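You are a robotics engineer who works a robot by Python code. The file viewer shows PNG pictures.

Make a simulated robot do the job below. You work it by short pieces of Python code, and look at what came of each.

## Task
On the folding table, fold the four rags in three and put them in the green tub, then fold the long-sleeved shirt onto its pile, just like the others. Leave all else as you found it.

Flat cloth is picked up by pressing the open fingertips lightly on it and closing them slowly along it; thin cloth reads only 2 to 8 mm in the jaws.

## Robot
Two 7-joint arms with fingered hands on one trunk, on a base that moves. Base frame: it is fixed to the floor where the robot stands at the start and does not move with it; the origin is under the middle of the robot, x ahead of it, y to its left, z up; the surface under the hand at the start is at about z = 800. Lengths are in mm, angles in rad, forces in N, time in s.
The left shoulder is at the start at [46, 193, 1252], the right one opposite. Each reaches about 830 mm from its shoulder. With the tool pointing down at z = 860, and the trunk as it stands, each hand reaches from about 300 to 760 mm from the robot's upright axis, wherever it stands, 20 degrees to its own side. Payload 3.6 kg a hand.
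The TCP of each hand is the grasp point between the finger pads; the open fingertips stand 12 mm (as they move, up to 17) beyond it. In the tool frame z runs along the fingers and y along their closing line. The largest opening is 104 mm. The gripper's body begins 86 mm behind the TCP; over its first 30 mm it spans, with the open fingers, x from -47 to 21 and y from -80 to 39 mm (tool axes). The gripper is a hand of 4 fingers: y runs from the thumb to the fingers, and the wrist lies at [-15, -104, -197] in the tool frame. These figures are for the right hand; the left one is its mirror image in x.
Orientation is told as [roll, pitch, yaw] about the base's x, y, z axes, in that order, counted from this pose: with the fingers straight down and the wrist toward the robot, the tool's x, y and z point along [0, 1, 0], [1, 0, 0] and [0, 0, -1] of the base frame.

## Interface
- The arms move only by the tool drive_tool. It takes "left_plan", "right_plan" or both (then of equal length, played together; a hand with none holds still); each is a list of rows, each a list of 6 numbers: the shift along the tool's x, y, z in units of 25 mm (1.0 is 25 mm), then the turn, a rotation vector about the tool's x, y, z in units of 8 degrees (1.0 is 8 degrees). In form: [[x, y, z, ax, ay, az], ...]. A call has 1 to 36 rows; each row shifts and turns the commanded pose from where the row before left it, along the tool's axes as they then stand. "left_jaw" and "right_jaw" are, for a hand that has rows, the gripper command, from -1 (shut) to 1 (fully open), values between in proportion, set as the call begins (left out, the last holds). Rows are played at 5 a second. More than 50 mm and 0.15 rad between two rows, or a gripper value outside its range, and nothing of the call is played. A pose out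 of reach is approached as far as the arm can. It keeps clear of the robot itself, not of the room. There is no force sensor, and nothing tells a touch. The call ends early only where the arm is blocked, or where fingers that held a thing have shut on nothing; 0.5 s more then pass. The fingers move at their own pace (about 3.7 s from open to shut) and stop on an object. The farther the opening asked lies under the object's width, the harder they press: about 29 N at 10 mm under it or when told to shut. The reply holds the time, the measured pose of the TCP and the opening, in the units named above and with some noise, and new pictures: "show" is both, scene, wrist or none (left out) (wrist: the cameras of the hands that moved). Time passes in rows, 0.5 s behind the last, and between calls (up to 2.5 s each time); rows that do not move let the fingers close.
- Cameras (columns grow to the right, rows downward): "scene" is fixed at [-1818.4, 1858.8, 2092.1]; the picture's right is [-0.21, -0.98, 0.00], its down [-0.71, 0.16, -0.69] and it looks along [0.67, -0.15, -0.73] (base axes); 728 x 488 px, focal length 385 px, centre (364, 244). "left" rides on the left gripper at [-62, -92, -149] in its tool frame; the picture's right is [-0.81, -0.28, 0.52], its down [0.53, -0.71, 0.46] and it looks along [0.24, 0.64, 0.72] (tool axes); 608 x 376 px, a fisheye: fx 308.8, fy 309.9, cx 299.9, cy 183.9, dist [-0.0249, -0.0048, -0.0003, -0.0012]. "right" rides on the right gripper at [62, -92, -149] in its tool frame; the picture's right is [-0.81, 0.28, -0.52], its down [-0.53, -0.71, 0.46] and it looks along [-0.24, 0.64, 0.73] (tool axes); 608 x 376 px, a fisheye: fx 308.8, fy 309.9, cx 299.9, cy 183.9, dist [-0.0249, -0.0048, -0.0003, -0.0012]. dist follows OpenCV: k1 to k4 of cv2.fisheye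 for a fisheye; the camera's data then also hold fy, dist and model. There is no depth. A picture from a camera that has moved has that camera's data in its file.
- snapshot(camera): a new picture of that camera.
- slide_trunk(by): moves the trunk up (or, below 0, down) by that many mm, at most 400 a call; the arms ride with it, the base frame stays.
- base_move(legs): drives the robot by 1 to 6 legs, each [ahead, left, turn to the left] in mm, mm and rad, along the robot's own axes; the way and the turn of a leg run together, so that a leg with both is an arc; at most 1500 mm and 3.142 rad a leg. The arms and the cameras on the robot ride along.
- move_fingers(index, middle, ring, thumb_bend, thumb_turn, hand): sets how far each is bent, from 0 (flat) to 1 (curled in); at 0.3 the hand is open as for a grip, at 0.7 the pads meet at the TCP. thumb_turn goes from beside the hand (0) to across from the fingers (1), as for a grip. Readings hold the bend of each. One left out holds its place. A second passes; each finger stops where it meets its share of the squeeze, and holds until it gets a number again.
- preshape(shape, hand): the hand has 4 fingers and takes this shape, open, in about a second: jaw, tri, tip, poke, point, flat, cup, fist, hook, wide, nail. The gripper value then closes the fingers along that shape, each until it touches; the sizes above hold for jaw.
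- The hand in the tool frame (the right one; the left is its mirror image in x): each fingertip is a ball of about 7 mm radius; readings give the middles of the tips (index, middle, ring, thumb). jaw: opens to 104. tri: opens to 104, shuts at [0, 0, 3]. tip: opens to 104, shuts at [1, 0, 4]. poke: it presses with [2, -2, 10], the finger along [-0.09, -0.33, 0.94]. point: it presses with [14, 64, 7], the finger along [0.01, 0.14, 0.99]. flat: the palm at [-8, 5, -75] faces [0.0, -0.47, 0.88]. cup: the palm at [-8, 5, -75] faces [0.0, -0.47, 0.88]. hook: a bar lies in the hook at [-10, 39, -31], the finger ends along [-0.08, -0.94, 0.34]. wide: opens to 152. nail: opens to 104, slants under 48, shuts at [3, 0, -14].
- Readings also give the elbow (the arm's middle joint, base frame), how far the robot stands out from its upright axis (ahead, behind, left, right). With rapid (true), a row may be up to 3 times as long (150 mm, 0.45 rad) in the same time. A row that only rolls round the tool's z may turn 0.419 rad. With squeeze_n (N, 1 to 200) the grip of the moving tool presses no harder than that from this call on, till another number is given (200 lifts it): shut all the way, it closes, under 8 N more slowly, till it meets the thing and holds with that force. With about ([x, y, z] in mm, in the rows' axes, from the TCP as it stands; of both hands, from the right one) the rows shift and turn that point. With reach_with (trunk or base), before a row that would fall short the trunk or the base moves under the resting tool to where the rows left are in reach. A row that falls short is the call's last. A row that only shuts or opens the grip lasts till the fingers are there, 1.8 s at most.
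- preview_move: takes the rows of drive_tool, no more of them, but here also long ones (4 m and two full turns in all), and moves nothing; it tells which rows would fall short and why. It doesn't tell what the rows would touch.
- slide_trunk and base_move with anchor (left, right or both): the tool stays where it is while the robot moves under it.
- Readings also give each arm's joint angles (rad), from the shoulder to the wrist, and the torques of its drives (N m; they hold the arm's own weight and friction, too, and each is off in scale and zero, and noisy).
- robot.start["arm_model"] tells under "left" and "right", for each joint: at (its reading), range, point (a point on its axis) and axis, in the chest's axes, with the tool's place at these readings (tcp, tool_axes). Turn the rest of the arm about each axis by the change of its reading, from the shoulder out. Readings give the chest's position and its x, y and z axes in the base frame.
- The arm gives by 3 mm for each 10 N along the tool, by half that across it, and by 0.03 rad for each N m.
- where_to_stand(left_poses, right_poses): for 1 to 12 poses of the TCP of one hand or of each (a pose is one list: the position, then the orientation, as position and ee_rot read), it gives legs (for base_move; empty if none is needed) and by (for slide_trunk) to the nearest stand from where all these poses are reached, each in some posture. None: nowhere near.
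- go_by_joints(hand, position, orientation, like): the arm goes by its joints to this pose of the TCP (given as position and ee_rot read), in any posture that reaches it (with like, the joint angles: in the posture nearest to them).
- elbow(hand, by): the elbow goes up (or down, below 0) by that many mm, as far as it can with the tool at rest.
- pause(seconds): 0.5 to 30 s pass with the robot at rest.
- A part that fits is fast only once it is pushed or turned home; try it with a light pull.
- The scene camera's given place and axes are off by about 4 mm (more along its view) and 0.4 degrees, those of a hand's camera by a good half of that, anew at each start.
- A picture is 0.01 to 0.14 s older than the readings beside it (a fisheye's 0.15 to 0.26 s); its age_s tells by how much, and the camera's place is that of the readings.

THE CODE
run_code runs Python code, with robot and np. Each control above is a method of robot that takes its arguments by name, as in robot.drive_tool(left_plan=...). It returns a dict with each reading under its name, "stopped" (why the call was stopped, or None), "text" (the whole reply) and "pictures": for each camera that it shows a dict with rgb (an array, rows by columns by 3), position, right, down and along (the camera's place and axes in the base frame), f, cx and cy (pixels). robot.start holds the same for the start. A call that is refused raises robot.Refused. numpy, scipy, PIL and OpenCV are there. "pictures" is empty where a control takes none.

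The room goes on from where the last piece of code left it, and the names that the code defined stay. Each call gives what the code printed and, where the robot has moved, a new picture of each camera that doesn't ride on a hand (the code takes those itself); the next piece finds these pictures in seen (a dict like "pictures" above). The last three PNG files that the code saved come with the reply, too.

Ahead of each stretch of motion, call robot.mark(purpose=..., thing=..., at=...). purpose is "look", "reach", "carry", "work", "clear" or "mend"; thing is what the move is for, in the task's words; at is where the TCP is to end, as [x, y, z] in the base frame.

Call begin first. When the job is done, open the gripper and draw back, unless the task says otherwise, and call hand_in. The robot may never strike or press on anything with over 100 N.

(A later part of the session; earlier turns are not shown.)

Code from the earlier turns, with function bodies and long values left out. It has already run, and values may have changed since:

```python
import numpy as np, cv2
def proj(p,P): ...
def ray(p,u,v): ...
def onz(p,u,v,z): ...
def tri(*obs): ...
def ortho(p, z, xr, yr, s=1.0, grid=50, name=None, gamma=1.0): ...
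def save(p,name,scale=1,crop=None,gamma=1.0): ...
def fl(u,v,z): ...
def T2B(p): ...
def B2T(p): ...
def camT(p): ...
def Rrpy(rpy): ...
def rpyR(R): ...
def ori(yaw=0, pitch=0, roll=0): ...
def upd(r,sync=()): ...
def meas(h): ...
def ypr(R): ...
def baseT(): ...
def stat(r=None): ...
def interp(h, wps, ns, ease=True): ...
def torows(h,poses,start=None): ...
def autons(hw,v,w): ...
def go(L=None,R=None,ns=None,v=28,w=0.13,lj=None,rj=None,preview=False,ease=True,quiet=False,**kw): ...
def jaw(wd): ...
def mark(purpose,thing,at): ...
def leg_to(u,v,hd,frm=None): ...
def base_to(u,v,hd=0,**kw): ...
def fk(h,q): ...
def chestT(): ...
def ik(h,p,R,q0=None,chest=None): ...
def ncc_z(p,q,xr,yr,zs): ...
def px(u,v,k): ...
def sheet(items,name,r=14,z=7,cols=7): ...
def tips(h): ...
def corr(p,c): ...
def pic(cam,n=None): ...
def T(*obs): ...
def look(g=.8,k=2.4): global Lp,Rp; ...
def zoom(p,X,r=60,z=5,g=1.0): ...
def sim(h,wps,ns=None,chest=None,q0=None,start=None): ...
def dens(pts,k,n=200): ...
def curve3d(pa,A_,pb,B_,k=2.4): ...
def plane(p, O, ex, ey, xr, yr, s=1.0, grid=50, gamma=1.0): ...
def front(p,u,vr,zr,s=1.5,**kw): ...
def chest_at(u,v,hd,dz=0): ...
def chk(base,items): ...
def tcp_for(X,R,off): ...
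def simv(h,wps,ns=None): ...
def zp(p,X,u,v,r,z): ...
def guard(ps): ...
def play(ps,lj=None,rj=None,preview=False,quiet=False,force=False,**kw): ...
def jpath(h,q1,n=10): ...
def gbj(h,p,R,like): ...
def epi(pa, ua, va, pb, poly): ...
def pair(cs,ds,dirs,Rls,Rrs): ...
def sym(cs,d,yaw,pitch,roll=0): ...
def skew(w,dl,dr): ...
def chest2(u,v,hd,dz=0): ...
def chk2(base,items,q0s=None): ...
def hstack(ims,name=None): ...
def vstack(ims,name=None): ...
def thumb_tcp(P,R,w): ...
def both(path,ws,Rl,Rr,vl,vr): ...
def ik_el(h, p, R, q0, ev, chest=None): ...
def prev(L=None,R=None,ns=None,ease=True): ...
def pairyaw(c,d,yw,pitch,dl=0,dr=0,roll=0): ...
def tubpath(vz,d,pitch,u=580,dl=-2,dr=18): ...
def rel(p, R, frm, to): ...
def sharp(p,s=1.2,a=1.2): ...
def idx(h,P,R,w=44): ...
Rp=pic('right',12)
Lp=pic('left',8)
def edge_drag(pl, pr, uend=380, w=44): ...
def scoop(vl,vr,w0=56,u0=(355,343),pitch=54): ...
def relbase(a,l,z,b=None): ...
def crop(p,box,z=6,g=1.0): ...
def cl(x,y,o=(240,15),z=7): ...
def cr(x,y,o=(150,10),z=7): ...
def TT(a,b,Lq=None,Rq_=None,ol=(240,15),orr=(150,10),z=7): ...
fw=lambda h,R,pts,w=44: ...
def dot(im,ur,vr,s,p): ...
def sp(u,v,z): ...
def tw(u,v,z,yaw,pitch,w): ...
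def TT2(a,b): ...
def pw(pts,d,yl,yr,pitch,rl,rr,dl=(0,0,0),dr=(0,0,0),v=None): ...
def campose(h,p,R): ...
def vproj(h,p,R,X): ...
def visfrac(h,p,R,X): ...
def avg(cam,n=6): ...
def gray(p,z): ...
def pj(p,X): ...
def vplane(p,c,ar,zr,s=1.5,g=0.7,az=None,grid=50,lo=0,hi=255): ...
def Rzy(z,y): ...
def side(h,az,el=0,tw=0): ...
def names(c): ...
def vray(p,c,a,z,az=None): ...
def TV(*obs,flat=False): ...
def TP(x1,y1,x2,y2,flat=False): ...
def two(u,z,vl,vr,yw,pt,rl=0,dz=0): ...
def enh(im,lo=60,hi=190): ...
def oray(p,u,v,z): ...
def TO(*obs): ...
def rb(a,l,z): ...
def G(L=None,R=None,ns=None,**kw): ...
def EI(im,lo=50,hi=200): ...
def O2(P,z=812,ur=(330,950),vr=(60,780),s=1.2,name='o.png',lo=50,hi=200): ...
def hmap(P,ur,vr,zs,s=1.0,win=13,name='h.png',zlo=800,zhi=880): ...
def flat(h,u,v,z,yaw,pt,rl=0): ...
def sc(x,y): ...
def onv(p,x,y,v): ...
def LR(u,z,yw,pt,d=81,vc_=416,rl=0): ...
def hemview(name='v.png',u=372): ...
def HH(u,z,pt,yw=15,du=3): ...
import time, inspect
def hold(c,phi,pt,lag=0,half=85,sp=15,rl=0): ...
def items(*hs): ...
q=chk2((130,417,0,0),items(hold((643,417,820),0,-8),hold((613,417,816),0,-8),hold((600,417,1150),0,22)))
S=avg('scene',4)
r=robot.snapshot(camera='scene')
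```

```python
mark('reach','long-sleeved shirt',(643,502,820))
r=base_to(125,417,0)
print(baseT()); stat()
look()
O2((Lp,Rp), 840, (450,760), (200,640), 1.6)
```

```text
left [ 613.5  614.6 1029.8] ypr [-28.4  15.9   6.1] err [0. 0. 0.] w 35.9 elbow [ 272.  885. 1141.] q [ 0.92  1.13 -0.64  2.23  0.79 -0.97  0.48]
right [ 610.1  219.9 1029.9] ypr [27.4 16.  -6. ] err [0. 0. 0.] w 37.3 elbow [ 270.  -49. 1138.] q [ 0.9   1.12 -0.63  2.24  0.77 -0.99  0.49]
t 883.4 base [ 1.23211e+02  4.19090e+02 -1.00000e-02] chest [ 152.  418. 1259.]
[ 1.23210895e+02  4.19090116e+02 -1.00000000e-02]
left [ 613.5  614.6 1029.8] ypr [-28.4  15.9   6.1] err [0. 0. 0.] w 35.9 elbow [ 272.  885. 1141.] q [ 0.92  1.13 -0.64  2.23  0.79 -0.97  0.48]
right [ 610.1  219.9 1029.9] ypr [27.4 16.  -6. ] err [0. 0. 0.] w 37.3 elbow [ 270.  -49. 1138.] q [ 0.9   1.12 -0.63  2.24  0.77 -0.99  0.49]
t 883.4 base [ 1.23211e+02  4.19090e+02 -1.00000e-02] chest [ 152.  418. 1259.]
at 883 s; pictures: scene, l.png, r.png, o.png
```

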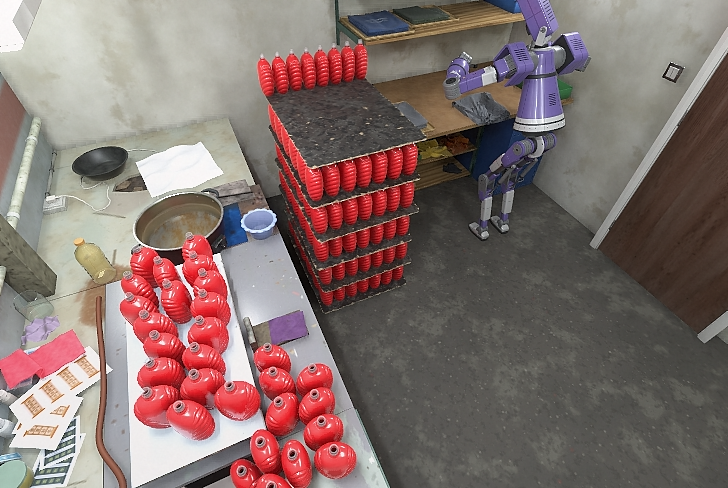

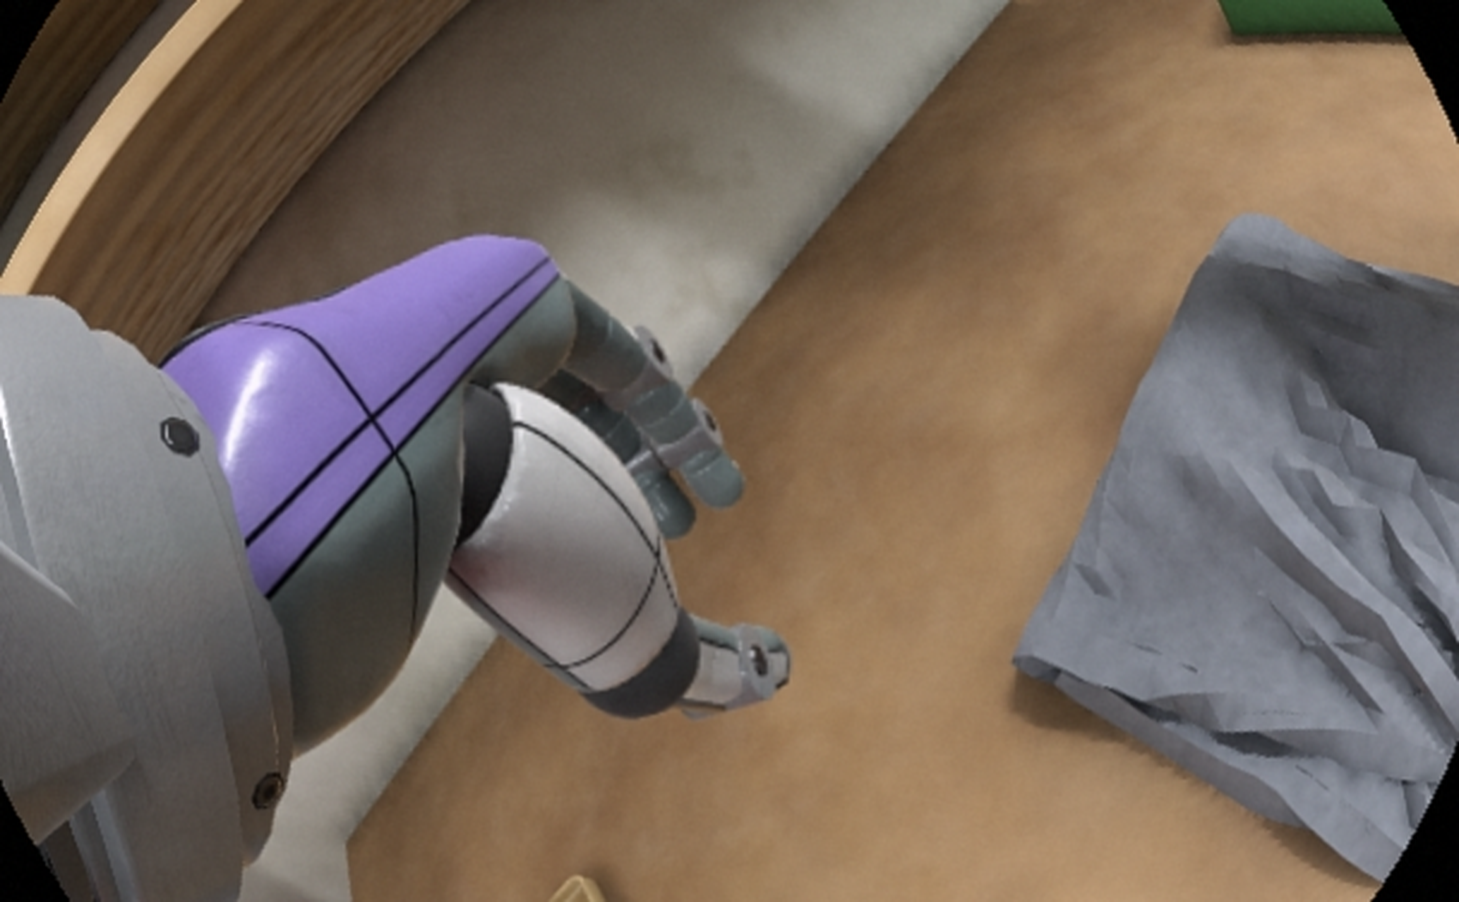

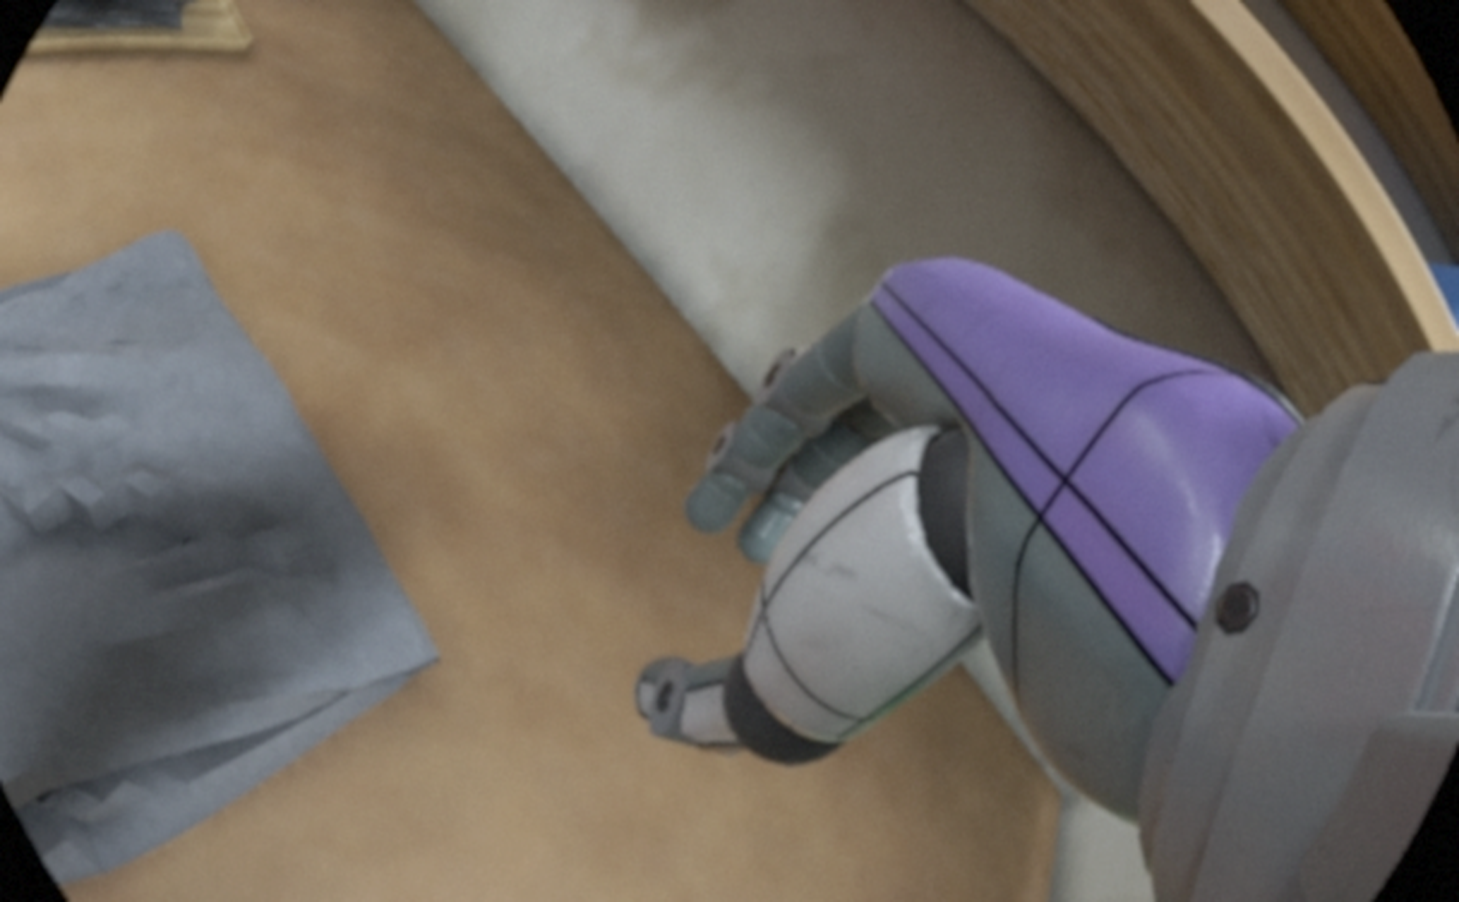

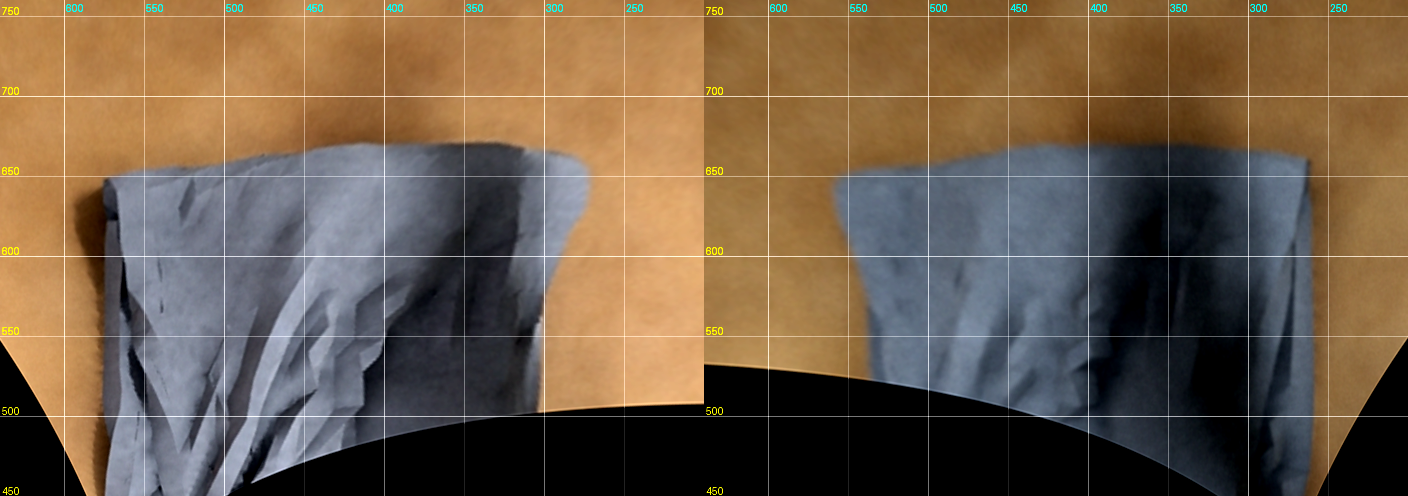

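```python
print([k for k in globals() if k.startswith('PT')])
ims=[]
for k in ['PT13','PT14','PT15']:
    if k in globals():
        P=globals()[k]
        print(k,[np.round(campose(p)[0]) if False else p.keys() for p in P][:1])
        O2(P,820,(300,1020),(180,660),1.2,name=k+'.png')
```

```text
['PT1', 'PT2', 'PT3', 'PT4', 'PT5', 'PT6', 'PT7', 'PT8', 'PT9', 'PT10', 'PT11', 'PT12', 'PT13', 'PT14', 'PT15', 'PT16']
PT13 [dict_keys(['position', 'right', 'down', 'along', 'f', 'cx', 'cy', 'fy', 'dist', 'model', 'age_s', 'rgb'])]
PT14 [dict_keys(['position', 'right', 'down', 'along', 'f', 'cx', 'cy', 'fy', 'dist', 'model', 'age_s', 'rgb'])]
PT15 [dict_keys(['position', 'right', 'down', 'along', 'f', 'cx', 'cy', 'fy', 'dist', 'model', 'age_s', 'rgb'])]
at 883 s; pictures: PT13.png, PT14.png, PT15.png
```

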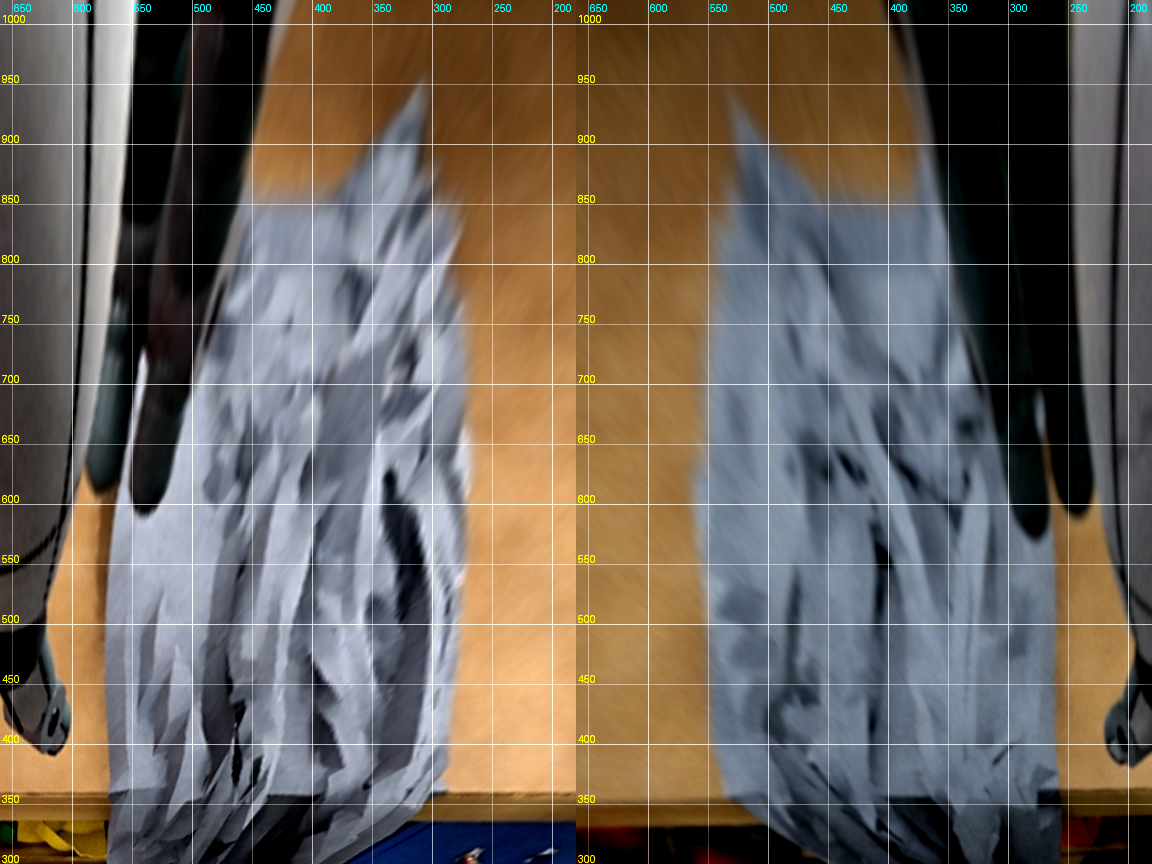

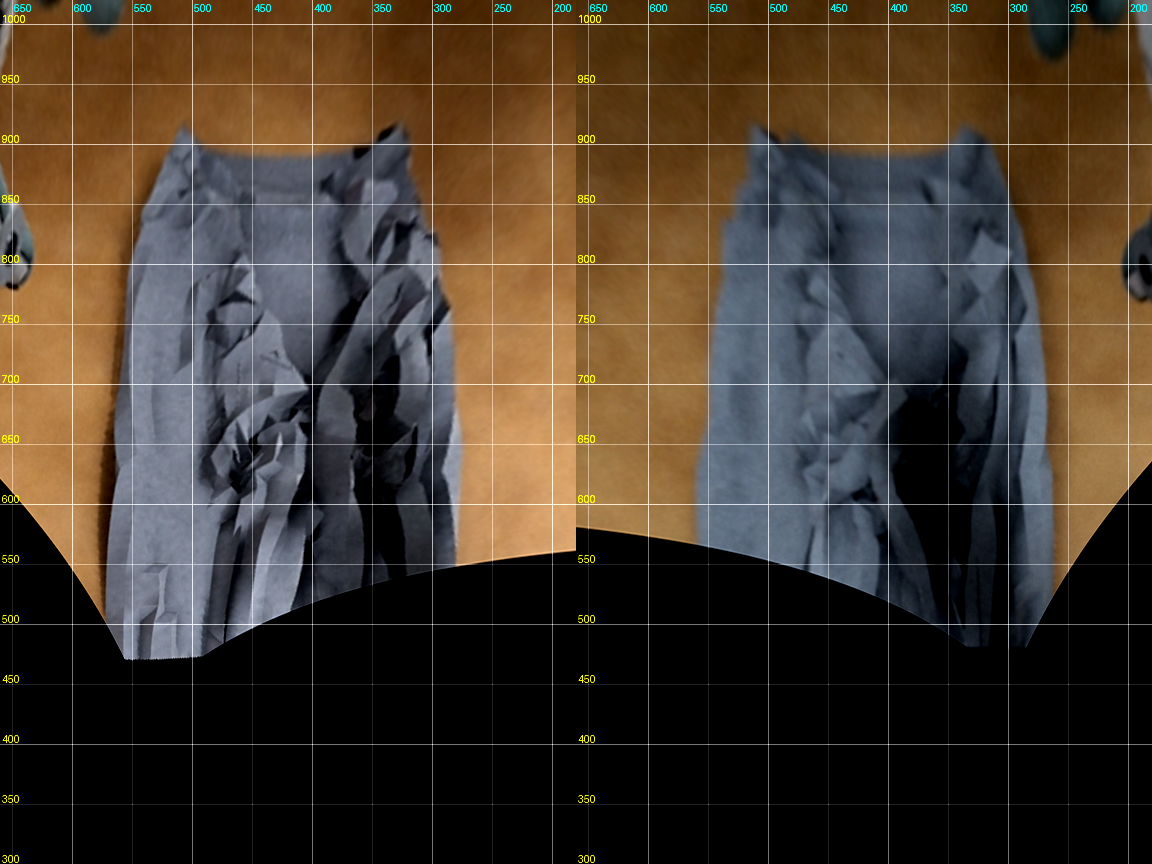

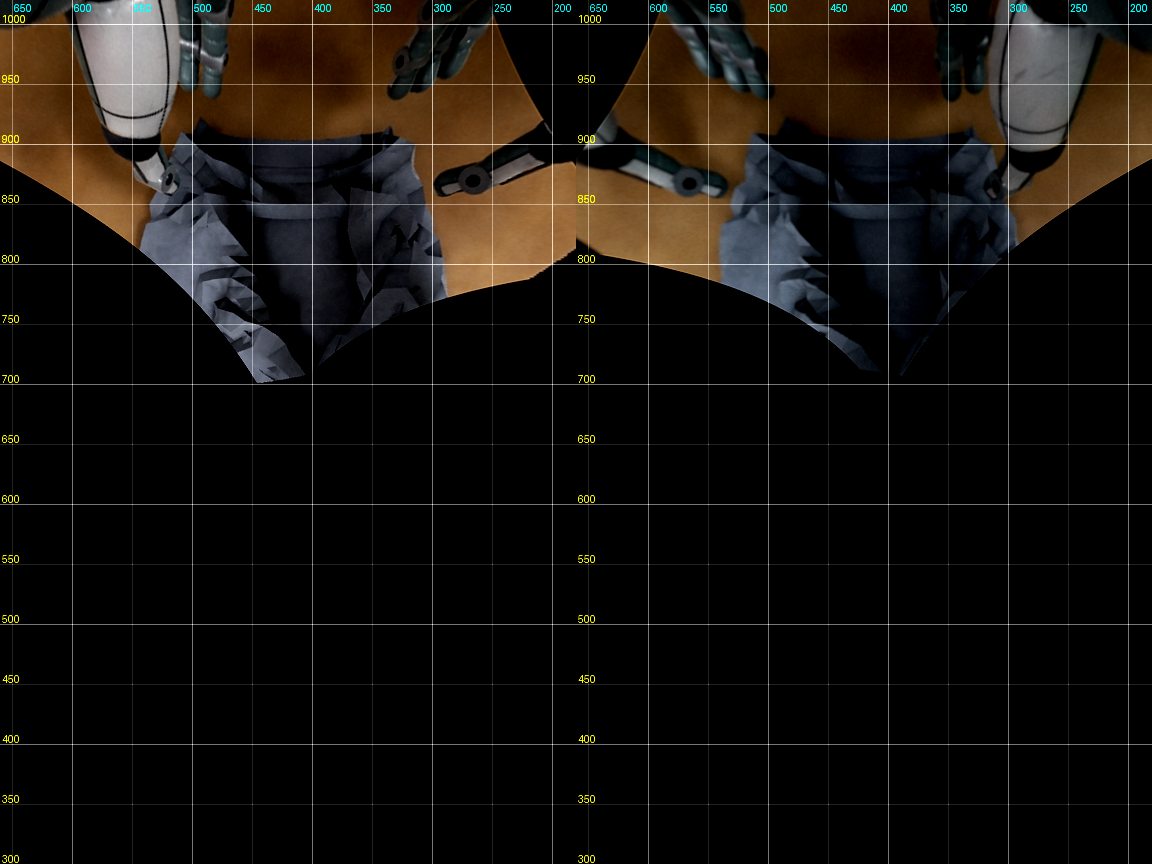

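```python
mark('reach','long-sleeved shirt',(632,503,820))
RL=ori(-15,-8,0); RR=ori(15,-8,0)
G(L=[((634,510,905),RL),((632,503,821),RL)],R=[((643,343,905),RR),((641,350,821),RR)],ns=[8,6],lj=jaw(80),rj=jaw(80))
print(tips('left')); print(tips('right'))
look()
```

```text
left [632.1 503.  821.6] ypr [-15.   -7.8  -0.2] err [0.1 0.  0.6] w 80.2 elbow [ 356.  742. 1036.] q [ 0.98  0.51 -0.98  1.63  0.51 -1.2   0.64]
right [640.2 350.1 822.3] ypr [15.  -8.2 -0.1] err [-0.8  0.1  1.3] w 78.6 elbow [ 365.  113. 1034.] q [ 1.01  0.44 -0.98  1.57  0.5  -1.22  0.63]
t 886.6 base [ 1.23623e+02  4.19110e+02 -1.00000e-02] chest [ 152.  418. 1259.]
[[675.59638713 484.80935175 811.38661005]
 [678.95342885 501.5099862  811.58429649]
 [683.93216939 516.65023489 815.85571453]
 [585.30162138 516.17097257 825.72411391]]
[[683.03954874 367.54955874 811.33430028]
 [687.12910499 350.73481908 811.32657325]
 [692.74401228 334.85589979 815.51617209]
 [594.27966183 337.53721784 825.71873175]]
at 887 s; pictures: scene, l.png, r.png
```

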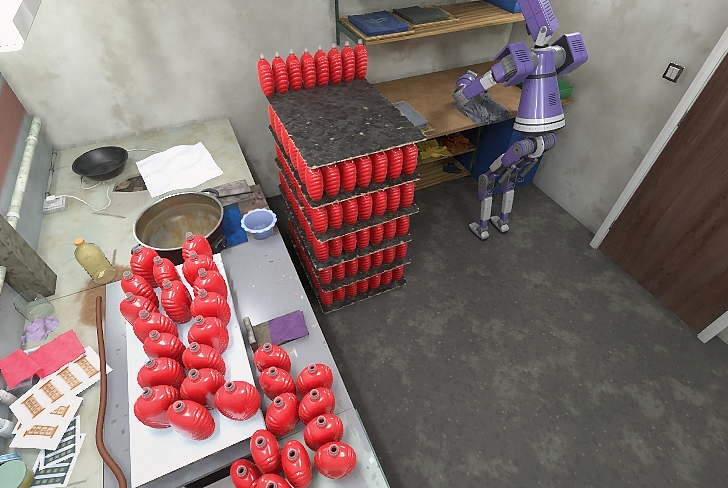

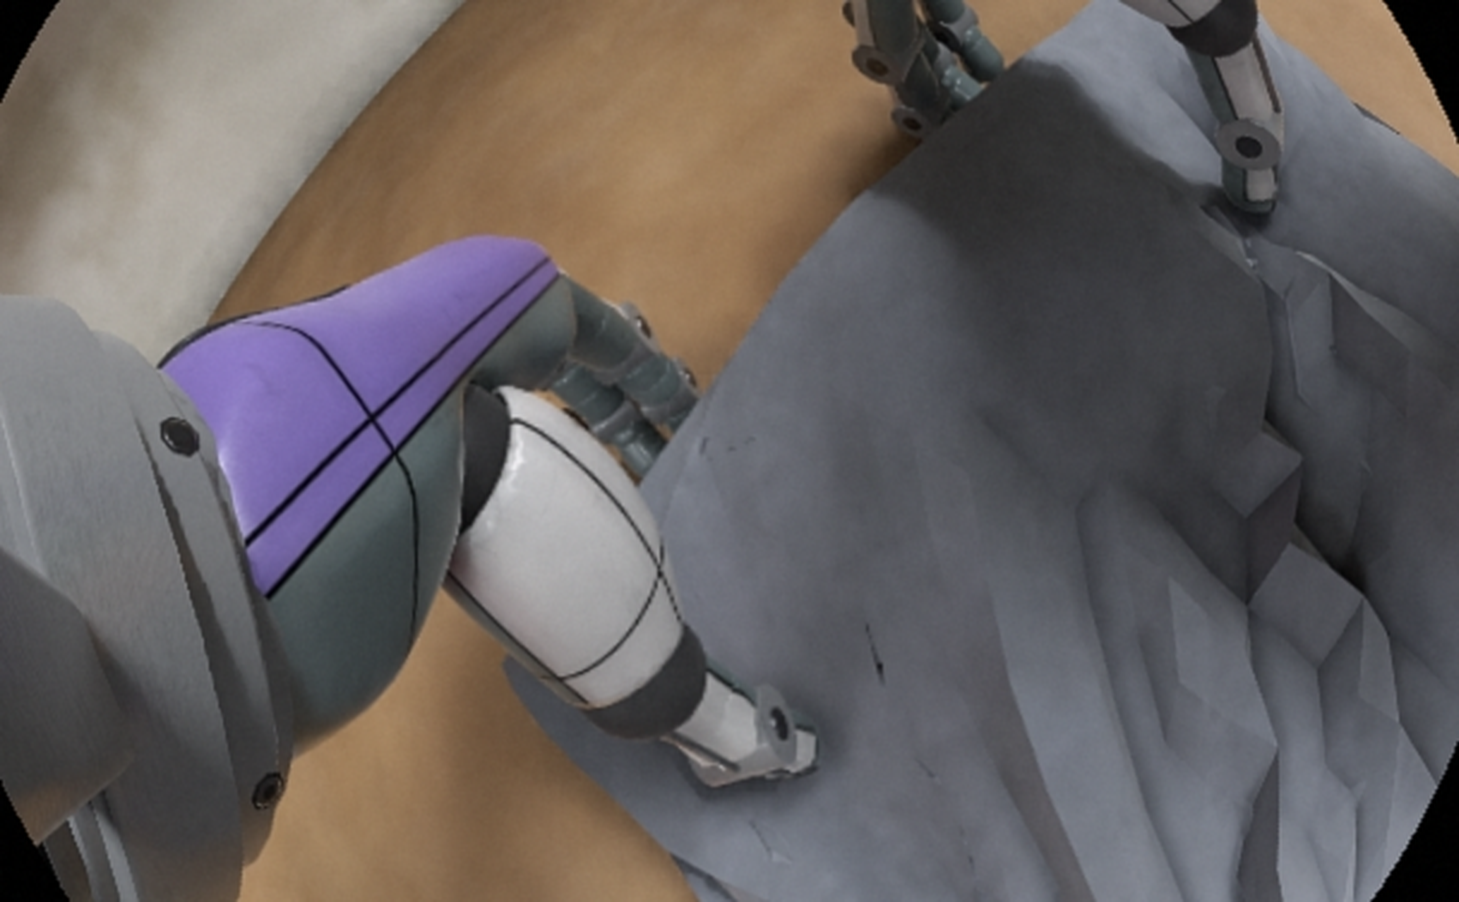

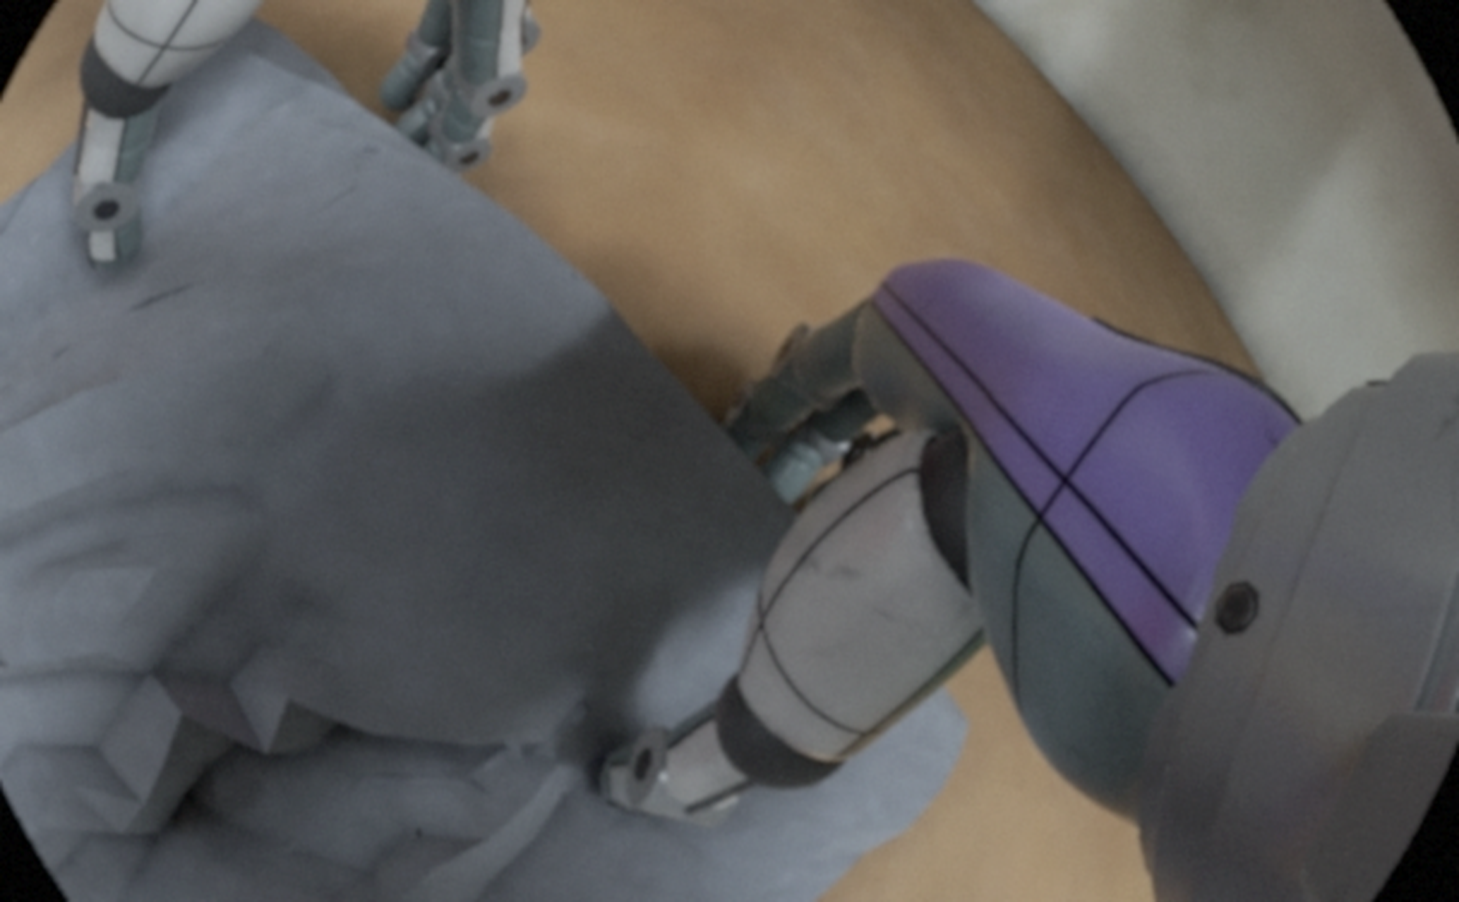

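```python
mark('work','long-sleeved shirt',(603,511,814))
G(L=[((628,504,816.5),RL),((603,511,814),RL),((603,511,814),RL)],R=[((637,349,816.5),RR),((612,342,814),RR),((612,342,814),RR)],ns=[2,10,5],lj=-1,rj=-1,squeeze_n=26,ease=False)
print(tips('left').round()); print(tips('right').round())
look()
```

```text
left [603.6 510.3 817.1] ypr [-15.1  -7.8  -0.2] err [ 0.6 -0.7  3.1] w 0.3 elbow [ 337.  758. 1031.] q [ 0.92  0.57 -0.97  1.74  0.48 -1.22  0.68]
right [613.1 343.5 819.9] ypr [15. -8.  0.] err [1.1 1.5 5.9] w 5.7 elbow [ 348.   97. 1028.] q [ 0.95  0.5  -0.98  1.68  0.47 -1.24  0.67]
t 891.0 base [ 1.23623e+02  4.19110e+02 -1.00000e-02] chest [ 151.  418. 1259.]
[[607. 504. 811.]
 [610. 524. 812.]
 [613. 537. 816.]
 [585. 513. 817.]]
[[616. 357. 815.]
 [620. 331. 815.]
 [622. 317. 819.]
 [596. 340. 820.]]
at 891 s; pictures: scene, l.png, r.png
```

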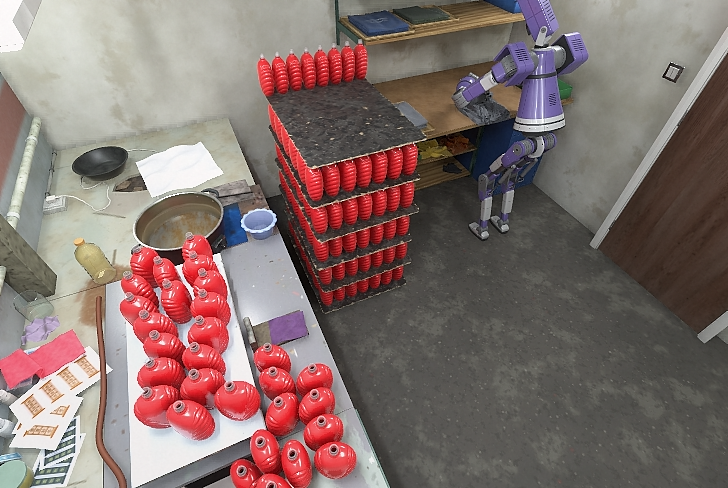

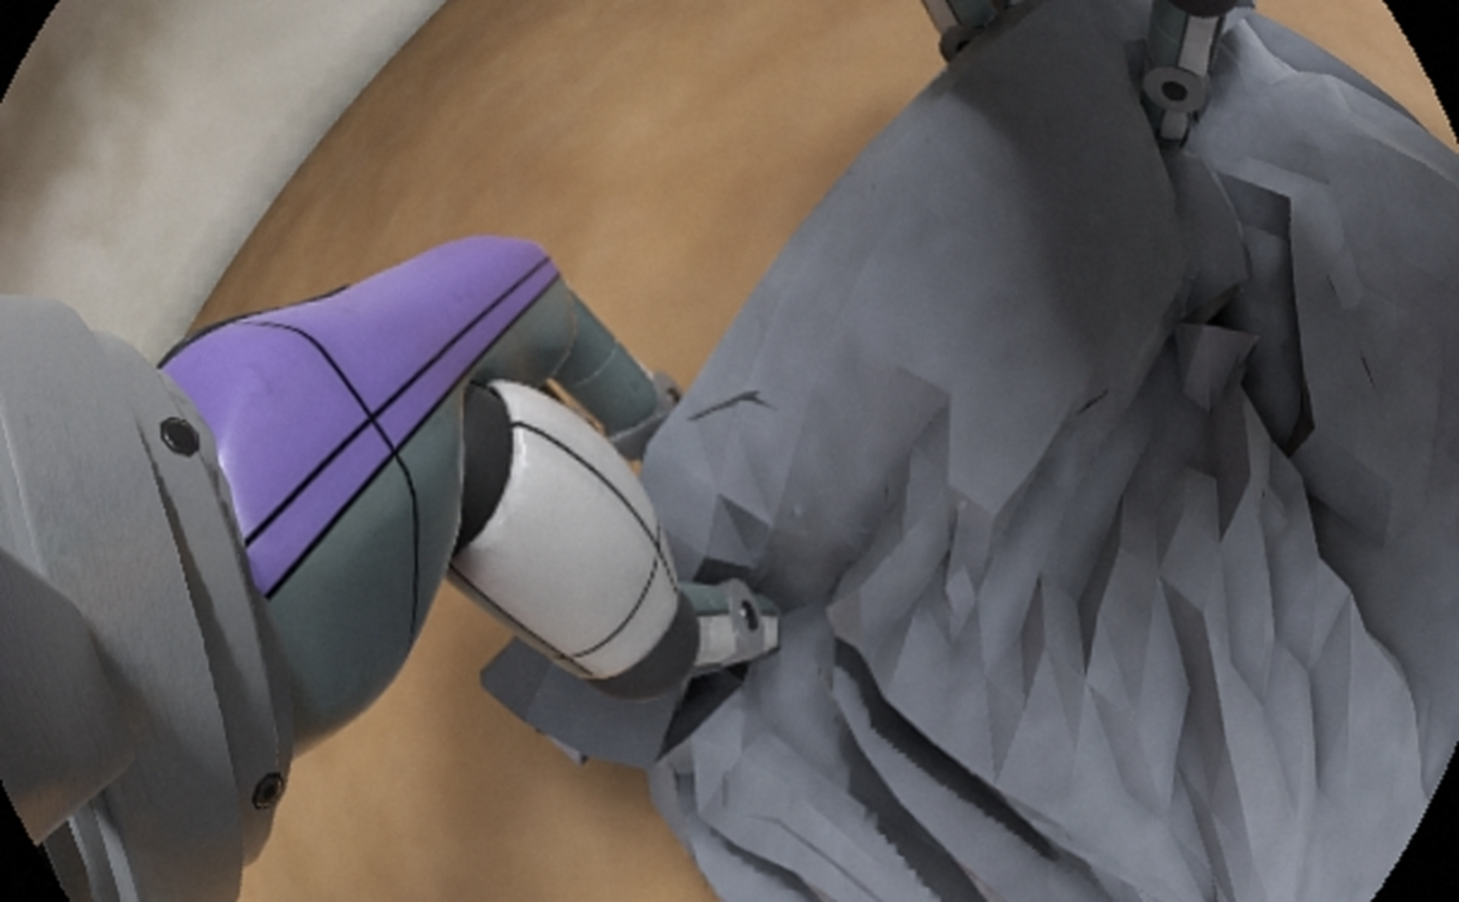

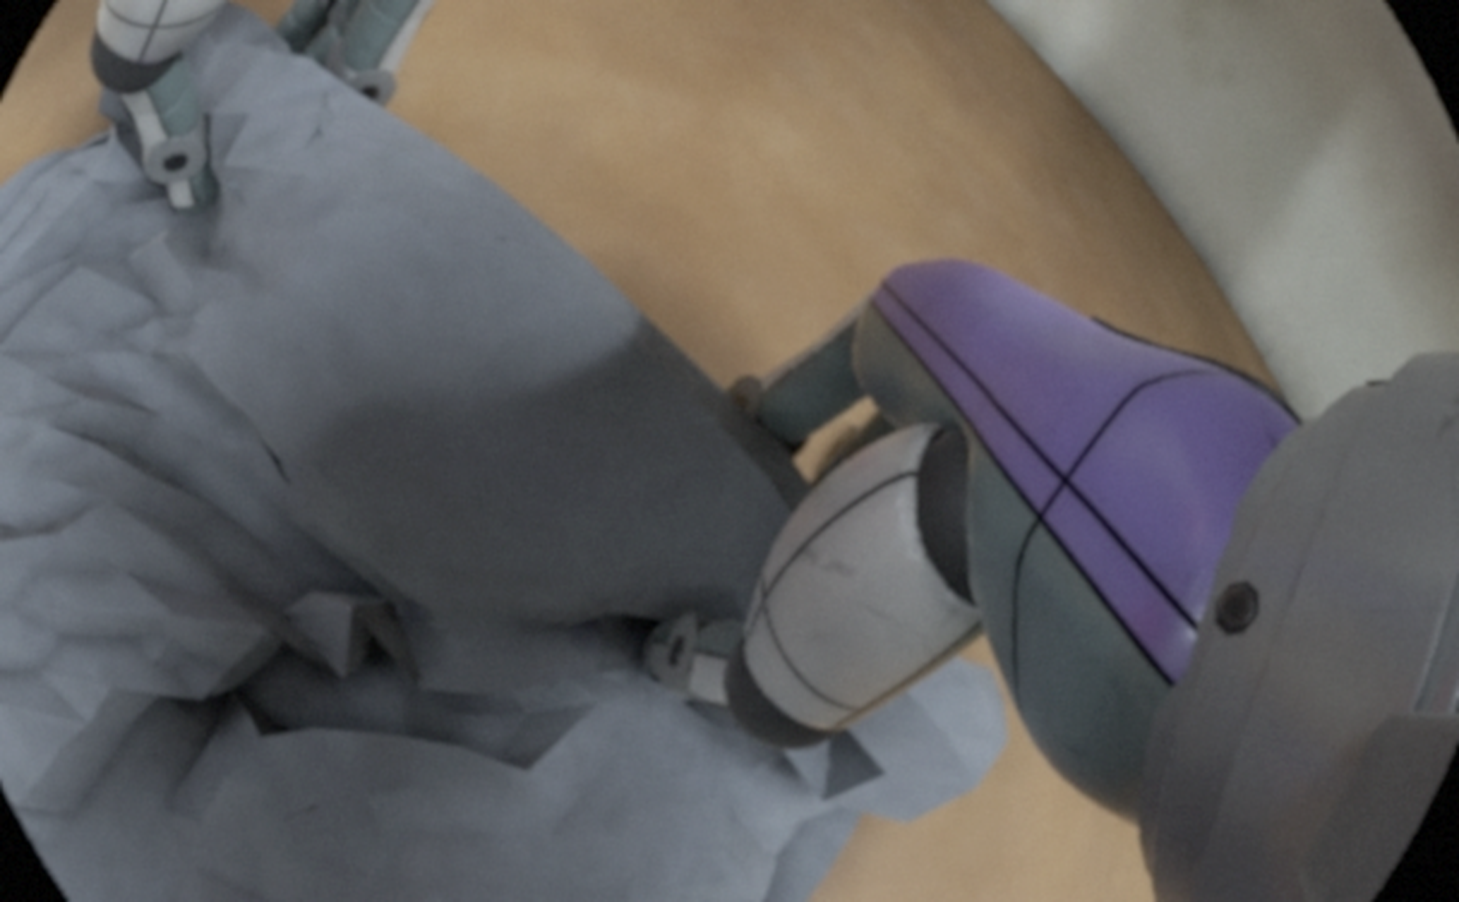

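```python
for pt,u in ((25,630),(32,630),(32,660)):
    sim('left',[((603,511,930),ori(-15,5,0)),((u,511,1115),ori(-15,pt,0))],[6,9])
mark('carry','long-sleeved shirt',(608,511,960))
G(L=[((603,511,960),ori(-15,10,0))],R=[((609,342,960),ori(15,10,0))],ns=[9])
print(tips('left').round()); print(tips('right').round())
look()
S=avg('scene',4); save(S,'s.png',5,crop=(400,30,620,170))
```

```text
left maxerr 0.0 q [ 1.15  0.71 -0.71  2.32  0.46 -1.44  0.81] elbow [ 367.  800. 1099.] v range 762.0 800.0 zmin 1031.0 wrist [ 509.  559. 1224.]
left maxerr 0.0 q [ 1.06  0.75 -0.71  2.37  0.31 -1.33  0.85] elbow [ 348.  808. 1087.] v range 762.0 808.0 zmin 1031.0 wrist [ 497.  562. 1207.]
left maxerr 0.0 q [ 1.1   0.72 -0.71  2.26  0.33 -1.27  0.81] elbow [ 358.  800. 1088.] v range 762.0 800.0 zmin 1031.0 wrist [ 527.  562. 1207.]
left [602.4 510.4 960.4] ypr [-14.9  10.1   0.2] err [-0.6 -0.6  0.4] w 0.0 elbow [ 330.  798. 1057.] q [ 0.94  0.72 -0.86  2.19  0.37 -1.34  0.82]
right [609.1 342.7 960.9] ypr [15.2  9.9 -0.2] err [0.1 0.7 0.9] w 0.0 elbow [ 339.   56. 1050.] q [ 0.96  0.64 -0.88  2.15  0.36 -1.37  0.8 ]
t 893.7 base [ 1.23623e+02  4.19110e+02 -1.00000e-02] chest [ 152.  418. 1259.]
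[[606. 502. 957.]
 [610. 520. 955.]
 [612. 537. 960.]
 [586. 513. 954.]]
[[615. 352. 958.]
 [615. 334. 955.]
 [616. 318. 960.]
 [595. 341. 955.]]
at 895 s; pictures: scene, l.png, r.png, s.png
```

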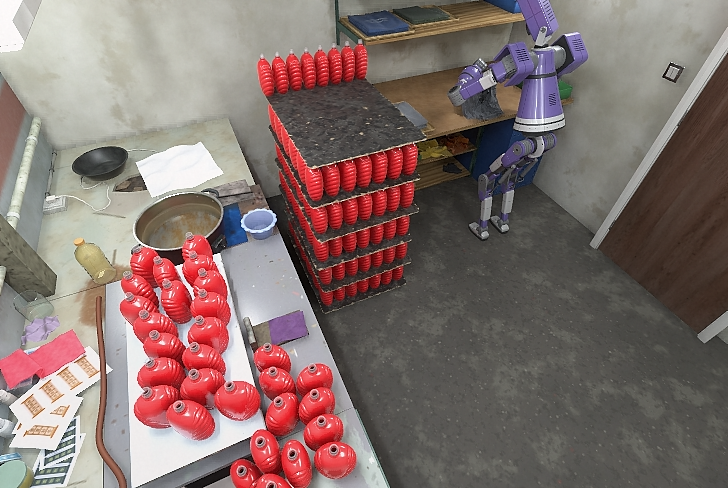

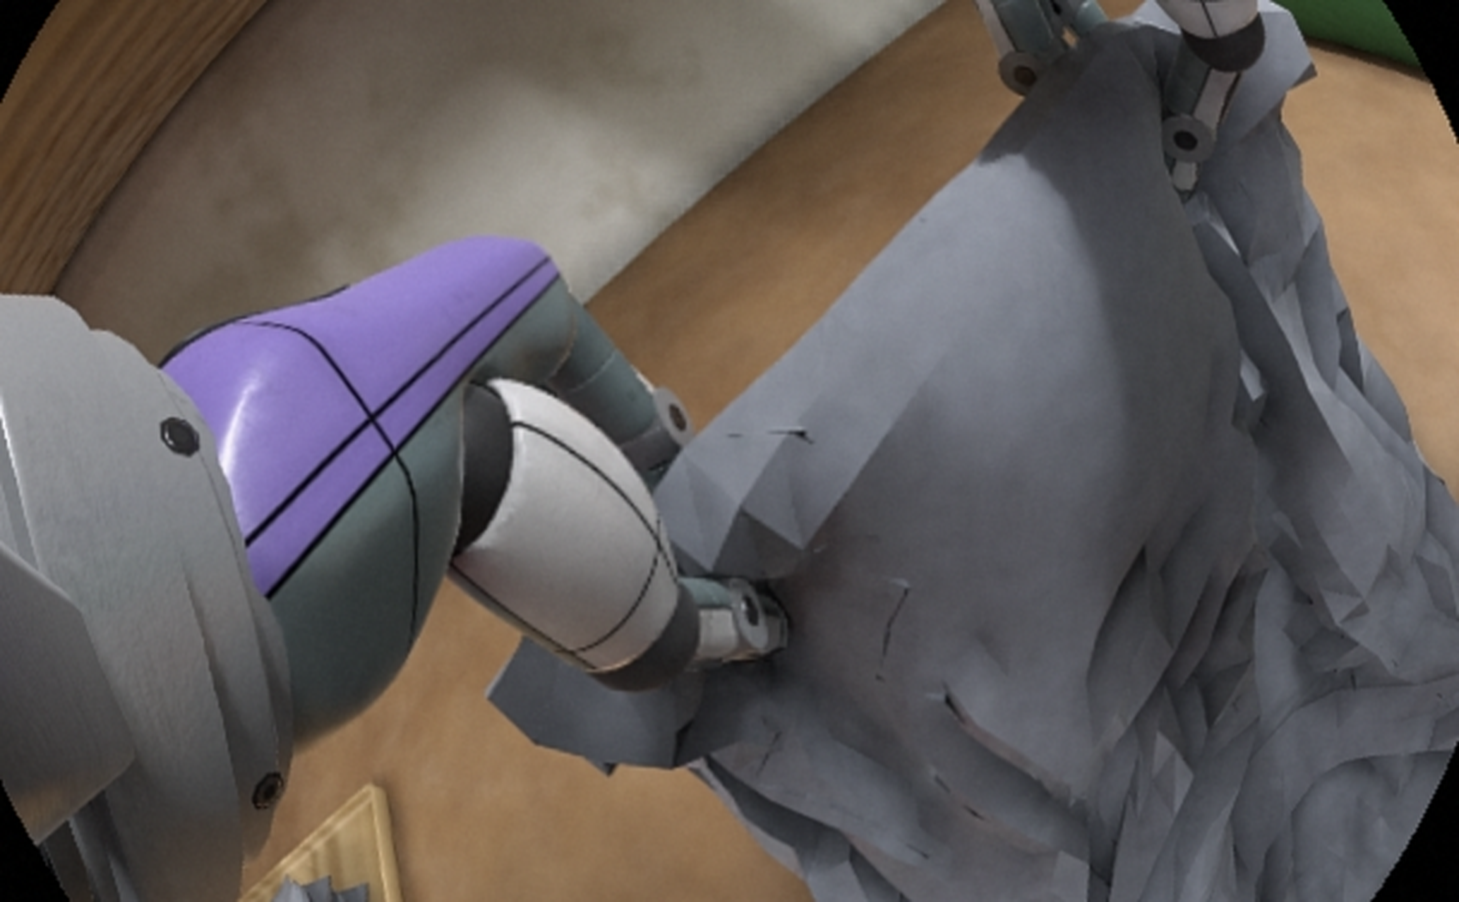

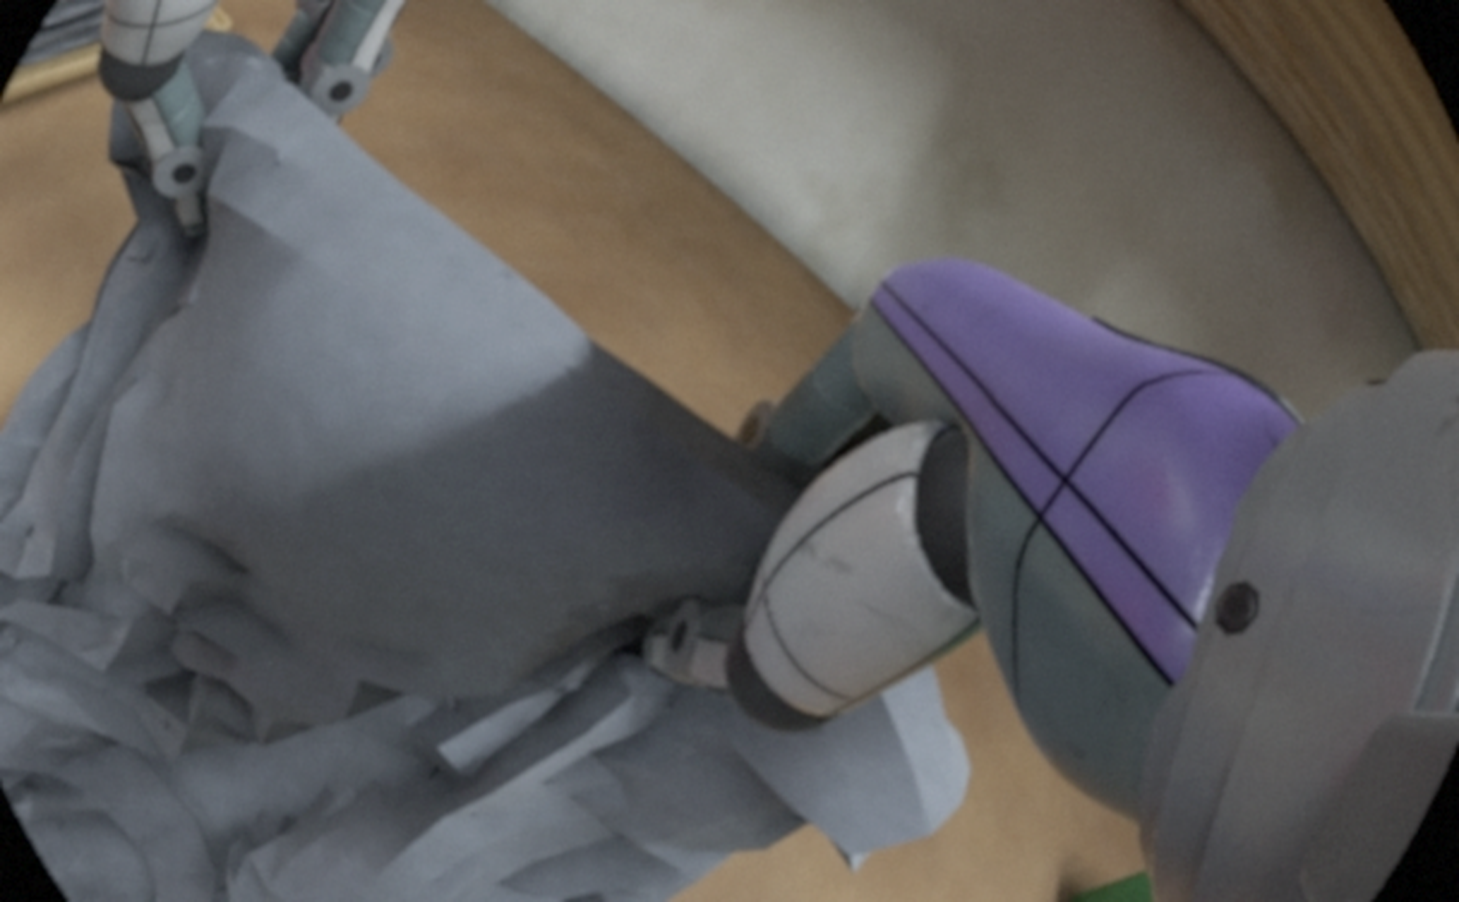

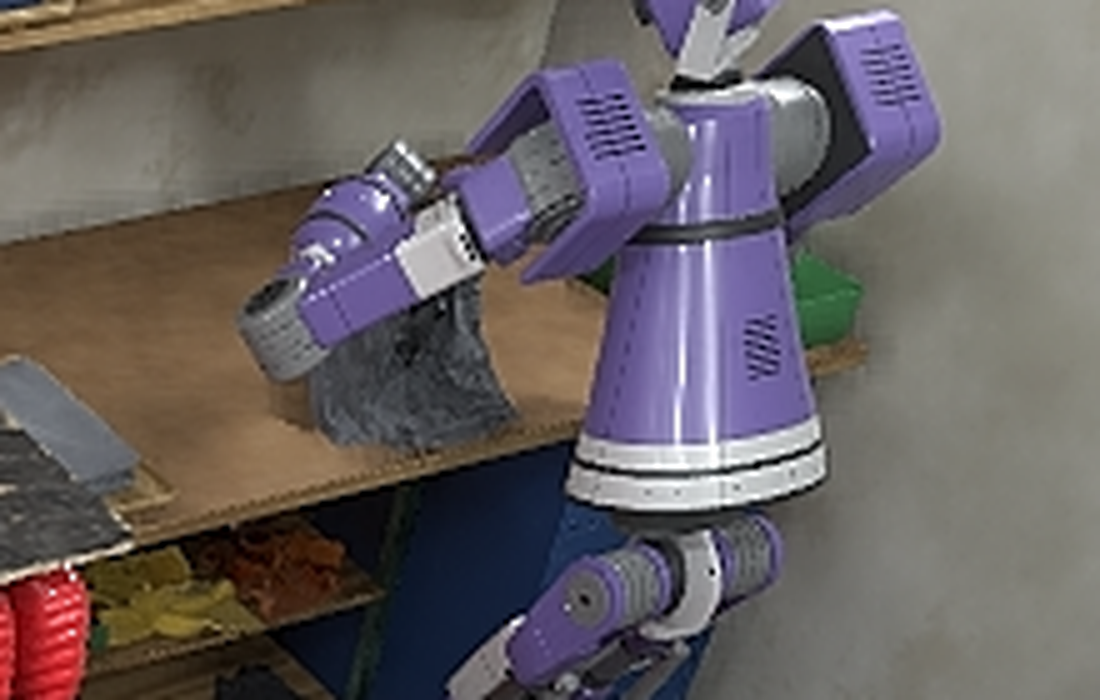

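```python
mark('carry','long-sleeved shirt',(635,511,1125))
G(L=[((635,511,1125),ori(-15,28,0))],R=[((638,342,1125),ori(15,28,0))],ns=[10])
look()
S=avg('scene',4); save(S,'s.png',5,crop=(400,30,620,170))
```

```text
left [ 635.4  510.8 1125.2] ypr [-15.   27.9   0.1] err [ 0.4 -0.2  0.2] w 0.0 elbow [ 368.  800. 1099.] q [ 1.15  0.72 -0.7   2.33  0.43 -1.42  0.82]
right [ 637.5  342.7 1125.1] ypr [14.9 27.9  0.1] err [-0.5  0.7  0.1] w 0.0 elbow [ 378.   53. 1092.] q [ 1.17  0.64 -0.73  2.3   0.39 -1.45  0.81]
t 898.2 base [ 1.23623e+02  4.19110e+02 -1.00000e-02] chest [ 152.  418. 1259.]
at 900 s; pictures: scene, l.png, r.png, s.png
```

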